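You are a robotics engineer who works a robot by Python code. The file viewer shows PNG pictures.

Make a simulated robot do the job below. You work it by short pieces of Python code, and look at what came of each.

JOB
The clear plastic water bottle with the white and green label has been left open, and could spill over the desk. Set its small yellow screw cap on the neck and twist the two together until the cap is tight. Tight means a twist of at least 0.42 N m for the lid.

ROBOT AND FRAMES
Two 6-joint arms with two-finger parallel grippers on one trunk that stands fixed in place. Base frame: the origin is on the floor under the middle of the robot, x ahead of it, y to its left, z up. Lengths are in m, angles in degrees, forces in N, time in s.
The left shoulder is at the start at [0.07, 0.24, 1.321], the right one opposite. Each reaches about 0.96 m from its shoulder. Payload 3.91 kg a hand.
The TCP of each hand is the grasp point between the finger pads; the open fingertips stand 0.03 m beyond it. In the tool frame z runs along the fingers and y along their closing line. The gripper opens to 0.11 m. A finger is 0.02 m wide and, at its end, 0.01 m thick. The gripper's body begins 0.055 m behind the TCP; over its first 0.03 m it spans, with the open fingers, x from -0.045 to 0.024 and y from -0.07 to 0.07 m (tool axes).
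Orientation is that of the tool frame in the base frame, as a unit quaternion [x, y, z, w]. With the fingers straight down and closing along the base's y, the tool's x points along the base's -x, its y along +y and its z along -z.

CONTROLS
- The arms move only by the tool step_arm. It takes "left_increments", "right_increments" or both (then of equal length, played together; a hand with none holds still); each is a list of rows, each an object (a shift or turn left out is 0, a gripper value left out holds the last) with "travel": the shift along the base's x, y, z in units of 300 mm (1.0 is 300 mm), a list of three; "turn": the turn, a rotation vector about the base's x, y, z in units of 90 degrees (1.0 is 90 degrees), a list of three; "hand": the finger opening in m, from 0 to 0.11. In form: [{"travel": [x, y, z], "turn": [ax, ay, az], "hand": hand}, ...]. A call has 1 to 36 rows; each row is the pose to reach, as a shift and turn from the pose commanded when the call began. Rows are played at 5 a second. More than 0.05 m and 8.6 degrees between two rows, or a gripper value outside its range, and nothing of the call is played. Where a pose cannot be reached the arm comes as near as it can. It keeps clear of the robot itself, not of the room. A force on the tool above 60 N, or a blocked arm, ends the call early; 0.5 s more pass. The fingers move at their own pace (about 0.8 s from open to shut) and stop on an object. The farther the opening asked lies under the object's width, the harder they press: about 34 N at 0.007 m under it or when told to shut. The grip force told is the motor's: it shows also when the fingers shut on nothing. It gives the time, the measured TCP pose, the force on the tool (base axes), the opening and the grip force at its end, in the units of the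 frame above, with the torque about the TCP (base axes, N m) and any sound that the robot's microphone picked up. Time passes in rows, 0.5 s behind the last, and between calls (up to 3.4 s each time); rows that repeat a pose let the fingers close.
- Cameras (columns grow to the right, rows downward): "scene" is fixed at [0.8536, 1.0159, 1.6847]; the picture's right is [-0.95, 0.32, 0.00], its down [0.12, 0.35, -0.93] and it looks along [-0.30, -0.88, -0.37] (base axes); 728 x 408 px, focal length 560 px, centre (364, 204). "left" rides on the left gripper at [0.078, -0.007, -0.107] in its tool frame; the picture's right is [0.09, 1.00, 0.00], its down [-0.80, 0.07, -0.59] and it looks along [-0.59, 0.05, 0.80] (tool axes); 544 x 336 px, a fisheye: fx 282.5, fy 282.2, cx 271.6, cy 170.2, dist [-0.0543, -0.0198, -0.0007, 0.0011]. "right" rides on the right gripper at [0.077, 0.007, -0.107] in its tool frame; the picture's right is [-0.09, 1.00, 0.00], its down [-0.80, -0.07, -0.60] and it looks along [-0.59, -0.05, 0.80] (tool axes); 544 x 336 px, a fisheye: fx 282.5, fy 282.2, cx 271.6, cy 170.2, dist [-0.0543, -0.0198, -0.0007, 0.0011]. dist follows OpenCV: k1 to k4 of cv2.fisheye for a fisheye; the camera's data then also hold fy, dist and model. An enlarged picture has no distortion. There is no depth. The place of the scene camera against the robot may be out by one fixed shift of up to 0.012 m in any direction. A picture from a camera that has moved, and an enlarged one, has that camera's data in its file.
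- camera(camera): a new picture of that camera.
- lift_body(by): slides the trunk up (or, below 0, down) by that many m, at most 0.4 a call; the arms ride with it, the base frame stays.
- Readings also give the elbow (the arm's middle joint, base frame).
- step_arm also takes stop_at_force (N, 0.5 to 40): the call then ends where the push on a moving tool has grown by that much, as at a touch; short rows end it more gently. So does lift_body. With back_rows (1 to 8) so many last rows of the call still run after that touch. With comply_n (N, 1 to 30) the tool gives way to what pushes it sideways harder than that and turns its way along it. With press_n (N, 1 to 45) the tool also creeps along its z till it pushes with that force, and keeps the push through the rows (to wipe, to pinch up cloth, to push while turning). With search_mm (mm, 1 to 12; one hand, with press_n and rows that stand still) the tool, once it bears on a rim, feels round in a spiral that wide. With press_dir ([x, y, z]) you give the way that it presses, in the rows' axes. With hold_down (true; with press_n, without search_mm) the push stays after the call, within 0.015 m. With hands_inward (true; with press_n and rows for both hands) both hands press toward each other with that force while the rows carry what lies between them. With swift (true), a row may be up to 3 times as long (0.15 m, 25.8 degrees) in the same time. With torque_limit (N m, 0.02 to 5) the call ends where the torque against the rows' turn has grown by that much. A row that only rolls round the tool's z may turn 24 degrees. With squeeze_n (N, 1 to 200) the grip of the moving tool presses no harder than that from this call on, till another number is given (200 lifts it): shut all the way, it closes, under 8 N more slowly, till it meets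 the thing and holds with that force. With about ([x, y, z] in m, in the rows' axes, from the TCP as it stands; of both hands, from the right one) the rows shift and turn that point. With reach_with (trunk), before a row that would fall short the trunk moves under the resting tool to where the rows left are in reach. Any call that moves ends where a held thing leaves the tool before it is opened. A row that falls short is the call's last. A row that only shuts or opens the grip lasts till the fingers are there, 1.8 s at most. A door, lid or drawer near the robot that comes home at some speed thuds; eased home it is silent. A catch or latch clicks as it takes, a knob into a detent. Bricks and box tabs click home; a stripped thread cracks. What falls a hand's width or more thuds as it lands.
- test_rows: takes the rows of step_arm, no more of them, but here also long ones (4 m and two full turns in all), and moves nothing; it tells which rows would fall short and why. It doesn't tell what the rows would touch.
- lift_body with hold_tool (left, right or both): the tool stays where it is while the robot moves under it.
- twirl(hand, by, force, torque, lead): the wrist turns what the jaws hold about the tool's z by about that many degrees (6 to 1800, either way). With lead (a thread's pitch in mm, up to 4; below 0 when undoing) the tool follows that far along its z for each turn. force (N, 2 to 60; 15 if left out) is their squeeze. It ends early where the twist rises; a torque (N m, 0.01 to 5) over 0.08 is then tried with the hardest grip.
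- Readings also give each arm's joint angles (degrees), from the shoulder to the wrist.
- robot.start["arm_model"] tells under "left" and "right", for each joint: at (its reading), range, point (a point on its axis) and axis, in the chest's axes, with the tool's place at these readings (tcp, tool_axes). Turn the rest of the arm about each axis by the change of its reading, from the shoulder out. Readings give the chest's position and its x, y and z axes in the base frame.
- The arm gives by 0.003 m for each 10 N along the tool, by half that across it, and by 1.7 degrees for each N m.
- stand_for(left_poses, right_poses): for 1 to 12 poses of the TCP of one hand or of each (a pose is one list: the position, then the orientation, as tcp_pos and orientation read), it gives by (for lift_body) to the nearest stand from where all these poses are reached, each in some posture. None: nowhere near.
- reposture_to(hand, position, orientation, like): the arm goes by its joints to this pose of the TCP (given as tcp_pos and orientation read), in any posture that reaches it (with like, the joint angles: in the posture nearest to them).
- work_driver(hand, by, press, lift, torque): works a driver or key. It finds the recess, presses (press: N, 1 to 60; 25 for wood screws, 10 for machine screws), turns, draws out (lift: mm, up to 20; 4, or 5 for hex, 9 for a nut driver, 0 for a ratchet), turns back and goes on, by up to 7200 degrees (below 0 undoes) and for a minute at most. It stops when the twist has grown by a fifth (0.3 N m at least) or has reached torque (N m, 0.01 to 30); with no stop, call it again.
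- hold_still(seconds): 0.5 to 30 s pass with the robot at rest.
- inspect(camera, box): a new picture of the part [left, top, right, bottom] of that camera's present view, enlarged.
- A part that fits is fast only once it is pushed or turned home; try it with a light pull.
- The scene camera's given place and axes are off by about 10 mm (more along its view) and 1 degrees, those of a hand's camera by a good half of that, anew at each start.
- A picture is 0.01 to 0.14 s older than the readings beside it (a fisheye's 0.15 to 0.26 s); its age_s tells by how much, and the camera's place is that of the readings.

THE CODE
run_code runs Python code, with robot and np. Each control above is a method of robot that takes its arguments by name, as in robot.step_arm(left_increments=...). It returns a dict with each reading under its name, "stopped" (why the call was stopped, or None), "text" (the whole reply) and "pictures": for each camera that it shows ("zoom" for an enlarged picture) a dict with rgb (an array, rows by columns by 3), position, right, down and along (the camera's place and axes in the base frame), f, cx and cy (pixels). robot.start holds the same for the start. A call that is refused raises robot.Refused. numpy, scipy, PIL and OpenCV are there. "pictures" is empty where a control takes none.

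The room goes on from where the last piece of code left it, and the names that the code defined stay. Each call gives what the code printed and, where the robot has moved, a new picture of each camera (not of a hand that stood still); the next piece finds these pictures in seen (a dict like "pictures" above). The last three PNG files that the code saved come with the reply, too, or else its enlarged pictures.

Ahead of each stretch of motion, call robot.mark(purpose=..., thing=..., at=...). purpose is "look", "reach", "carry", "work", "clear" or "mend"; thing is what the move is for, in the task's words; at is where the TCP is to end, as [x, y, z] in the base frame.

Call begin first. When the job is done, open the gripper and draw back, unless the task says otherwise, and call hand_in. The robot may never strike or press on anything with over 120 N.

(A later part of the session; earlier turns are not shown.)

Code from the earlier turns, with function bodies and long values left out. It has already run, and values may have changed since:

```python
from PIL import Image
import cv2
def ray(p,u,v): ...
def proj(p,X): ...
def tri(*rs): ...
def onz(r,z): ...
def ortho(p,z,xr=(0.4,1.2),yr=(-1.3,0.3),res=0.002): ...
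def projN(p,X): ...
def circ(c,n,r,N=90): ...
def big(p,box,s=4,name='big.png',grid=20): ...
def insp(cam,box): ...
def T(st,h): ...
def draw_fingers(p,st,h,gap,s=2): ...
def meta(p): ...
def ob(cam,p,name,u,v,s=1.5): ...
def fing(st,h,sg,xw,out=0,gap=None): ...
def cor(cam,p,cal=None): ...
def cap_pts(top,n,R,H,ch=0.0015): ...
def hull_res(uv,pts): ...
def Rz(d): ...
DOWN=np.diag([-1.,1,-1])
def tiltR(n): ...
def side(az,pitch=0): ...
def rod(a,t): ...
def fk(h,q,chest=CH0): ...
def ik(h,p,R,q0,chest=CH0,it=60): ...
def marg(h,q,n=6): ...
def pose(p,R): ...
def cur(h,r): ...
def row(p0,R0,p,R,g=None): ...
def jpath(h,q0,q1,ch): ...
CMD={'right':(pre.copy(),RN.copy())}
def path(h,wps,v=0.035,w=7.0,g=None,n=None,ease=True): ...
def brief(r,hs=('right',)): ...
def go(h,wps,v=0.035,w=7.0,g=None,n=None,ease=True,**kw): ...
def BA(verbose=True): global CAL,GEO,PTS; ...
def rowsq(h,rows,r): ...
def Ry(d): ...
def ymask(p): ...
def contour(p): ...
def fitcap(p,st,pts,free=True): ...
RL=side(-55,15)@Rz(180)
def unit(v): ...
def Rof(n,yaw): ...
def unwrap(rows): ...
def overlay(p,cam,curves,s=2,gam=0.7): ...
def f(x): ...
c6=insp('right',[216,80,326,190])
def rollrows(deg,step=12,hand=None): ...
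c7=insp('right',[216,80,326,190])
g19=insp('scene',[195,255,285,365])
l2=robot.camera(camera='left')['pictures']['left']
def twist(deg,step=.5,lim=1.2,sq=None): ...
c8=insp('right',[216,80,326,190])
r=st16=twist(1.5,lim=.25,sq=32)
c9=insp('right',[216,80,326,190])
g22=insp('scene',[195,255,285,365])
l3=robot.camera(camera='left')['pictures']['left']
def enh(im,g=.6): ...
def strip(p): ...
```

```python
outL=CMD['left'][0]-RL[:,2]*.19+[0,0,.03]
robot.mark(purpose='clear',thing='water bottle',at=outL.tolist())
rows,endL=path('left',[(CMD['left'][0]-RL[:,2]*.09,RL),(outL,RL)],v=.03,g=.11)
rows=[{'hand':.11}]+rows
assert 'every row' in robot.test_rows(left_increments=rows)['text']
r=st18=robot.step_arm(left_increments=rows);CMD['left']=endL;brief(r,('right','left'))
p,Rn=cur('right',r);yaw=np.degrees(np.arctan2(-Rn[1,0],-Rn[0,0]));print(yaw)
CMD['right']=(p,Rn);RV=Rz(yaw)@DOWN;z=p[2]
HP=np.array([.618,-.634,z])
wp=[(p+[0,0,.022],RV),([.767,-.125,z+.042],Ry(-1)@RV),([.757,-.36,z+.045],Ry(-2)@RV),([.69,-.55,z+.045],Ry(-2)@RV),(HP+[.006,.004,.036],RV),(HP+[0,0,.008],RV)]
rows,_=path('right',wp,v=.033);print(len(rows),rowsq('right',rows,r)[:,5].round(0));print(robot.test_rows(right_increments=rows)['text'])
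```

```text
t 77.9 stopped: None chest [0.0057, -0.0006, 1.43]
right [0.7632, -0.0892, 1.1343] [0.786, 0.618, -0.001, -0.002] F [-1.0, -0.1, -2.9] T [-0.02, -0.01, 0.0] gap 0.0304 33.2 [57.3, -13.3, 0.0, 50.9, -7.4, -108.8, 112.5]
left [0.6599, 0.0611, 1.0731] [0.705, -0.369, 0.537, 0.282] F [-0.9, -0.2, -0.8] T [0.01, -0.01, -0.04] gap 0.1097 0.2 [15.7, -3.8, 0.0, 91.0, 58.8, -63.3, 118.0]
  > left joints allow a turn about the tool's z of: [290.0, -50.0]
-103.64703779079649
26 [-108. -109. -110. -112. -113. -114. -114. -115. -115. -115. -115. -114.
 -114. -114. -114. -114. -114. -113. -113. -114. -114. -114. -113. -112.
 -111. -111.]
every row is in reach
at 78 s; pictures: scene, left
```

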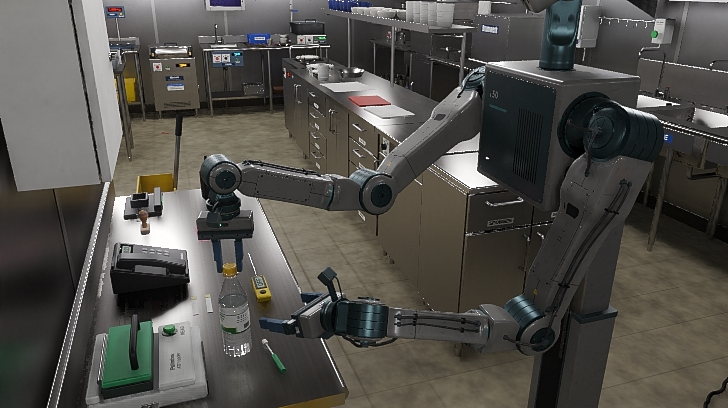

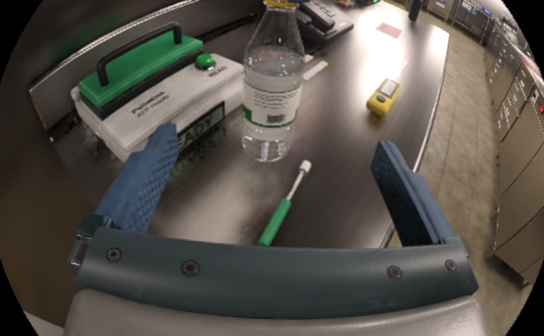

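```python
wp=[(p+[0,0,.02],RV),([.769,-.125,z+.036],Ry(-1.5)@RV),([.762,-.33,z+.043],Ry(-5)@RV),([.695,-.55,z+.043],Ry(-4)@RV),(HP+[.008,.004,.028],RV),(HP+[0,0,.006],RV)]
print(rowsq('right',path('right',wp,v=.033)[0],st18)[:,5].round(0))
robot.mark(purpose='carry',thing='closed water bottle, back to its place',at=HP.tolist())
r=go('right',wp,v=.033)
g24=insp('scene',[200,150,320,300])
```

```text
[-108. -109. -110. -111. -112. -112. -113. -113. -114. -113. -113. -112.
 -112. -112. -112. -112. -112. -112. -111. -112. -112. -113. -113. -112.
 -111. -111.]
t 84.0 stopped: None chest [0.0057, -0.0031, 1.4279]
right [0.6185, -0.6367, 1.1389] [0.784, 0.621, -0.003, 0.0] F [0.3, -0.3, -3.6] T [-0.03, 0.02, -0.02] gap 0.0304 33.3 [43.1, 41.6, 0.0, 62.9, 31.0, -111.0, 84.2]
  > right joints allow a turn about the tool's z of: [80.0, -250.0]
at 84 s; pictures: scene, right, 204_zoom.png
```

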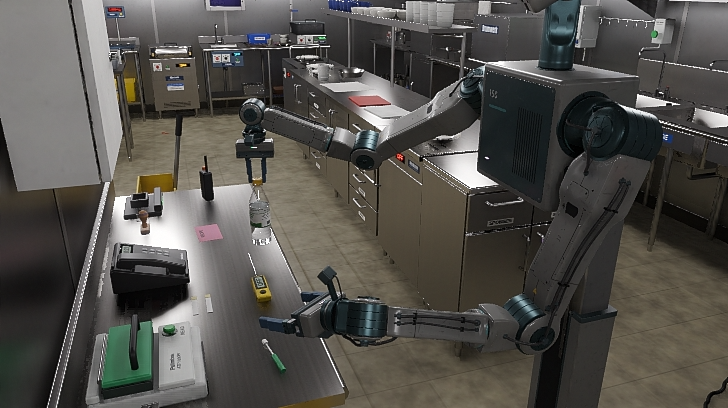

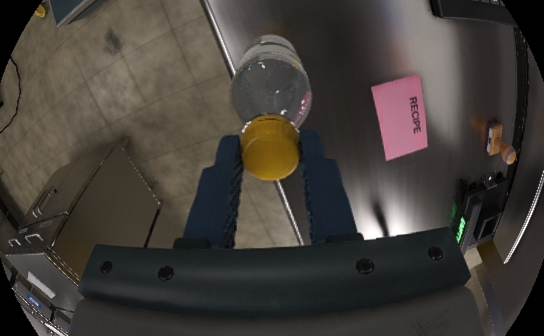

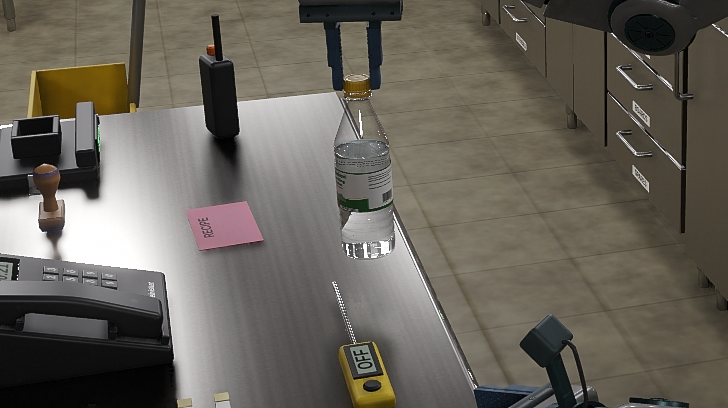

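```python
rows=[{'travel':[0,0,-d/.3]} for d in(.002,.004,.0055,.0068,.0078,.0078)]
r=robot.step_arm(right_increments=rows,stop_at_force=12);brief(r)
assert not r['stopped'] and r['right_force'][2]>-2.0
p=HP+[0,0,-.0018];CMD['right']=(p,RV)
outR=p+[-.06,.01,.11]
rows,end=path('right',[(p+[0,0,.03],Ry(-4)@RV),(outR,Ry(-25)@RV)],v=.025,w=6,g=.075)
rows=[{'hand':.075}]+rows
t=robot.test_rows(right_increments=rows)['text'];print(t,rowsq('right',rows[1:],r)[:,5].round(0));assert 'every row' in t
robot.mark(purpose='clear',thing='closed water bottle',at=outR.tolist())
r=robot.step_arm(right_increments=rows);CMD['right']=end;brief(r,('right','left'))
uv=proj(cor('right',robot.camera(camera='right')['pictures']['right']),[HP[0],HP[1],1.10])
e1=insp('right',[uv[0]-50,max(0,uv[1]-50),uv[0]+50,max(0,uv[1]-50)+100]);e2=insp('scene',[235,172,295,252]);e3=insp('scene',[80,140,360,408])
```

```text
t 85.4 stopped: None chest [0.0045, -0.0031, 1.4287]
right [0.6187, -0.6346, 1.1351] [0.784, 0.621, -0.003, 0.001] F [-0.4, 0.0, -0.4] T [-0.01, 0.03, 0.02] gap 0.0304 33.4 [42.7, 41.4, 0.0, 62.8, 31.0, -110.4, 84.3]
  > right joints allow a turn about the tool's z of: [80.0, -250.0]
every row is in reach [-110. -110. -109. -106. -102.  -96.  -88.  -85.]
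t 88.4 stopped: None chest [0.0044, -0.0035, 1.4287]
right [0.5588, -0.625, 1.2426] [0.765, 0.608, 0.167, 0.134] F [0.0, 0.0, 0.1] T [0.01, -0.05, -0.01] gap 0.0747 0.1 [18.6, 69.9, 0.0, 93.7, 69.3, -85.0, 106.5]
left [0.6596, 0.0608, 1.0733] [0.705, -0.369, 0.537, 0.281] F [0.2, 0.3, -0.2] T [0.02, -0.01, 0.0] gap 0.1097 0.1 [15.8, -3.7, 0.0, 90.8, 59.0, -63.2, 117.9]
  > right joints allow a turn about the tool's z of: [60.0, -270.0]
at 88 s; pictures: scene, right, 210_zoom.png, 211_zoom.png, 212_zoom.png
```

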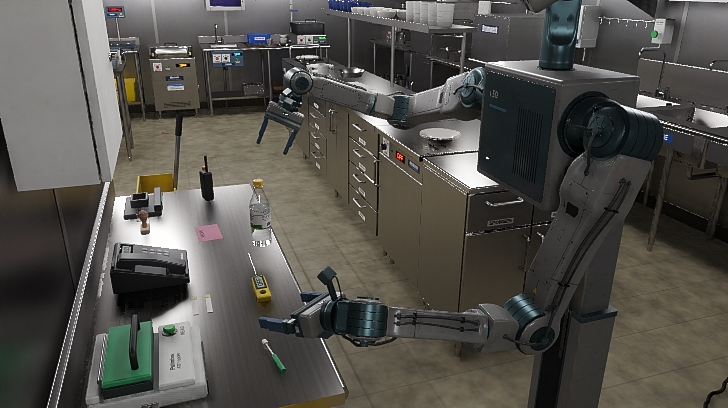

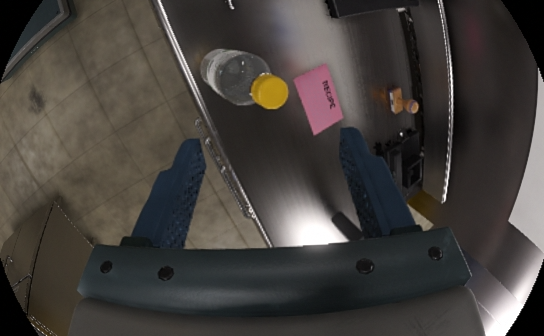

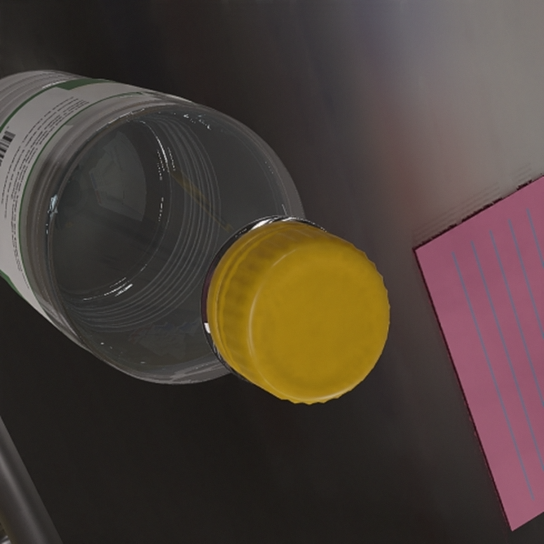

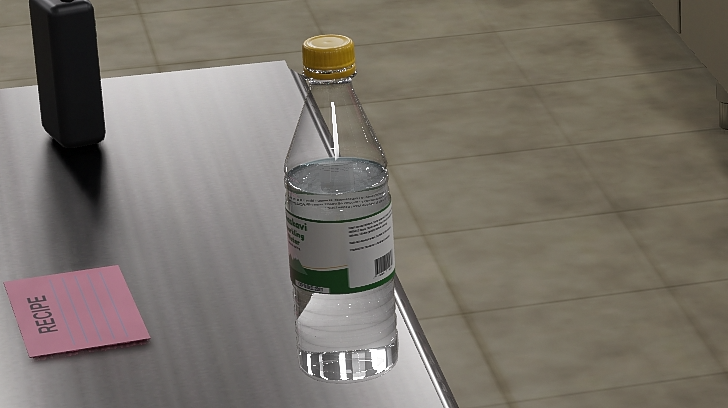

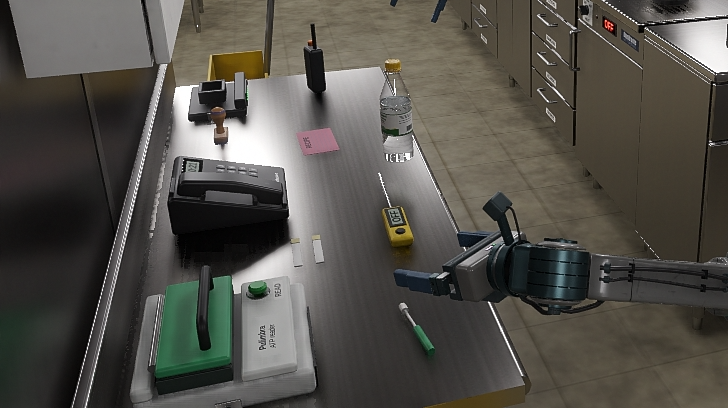

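Request:
hand_in()

```text
Handed in.
```

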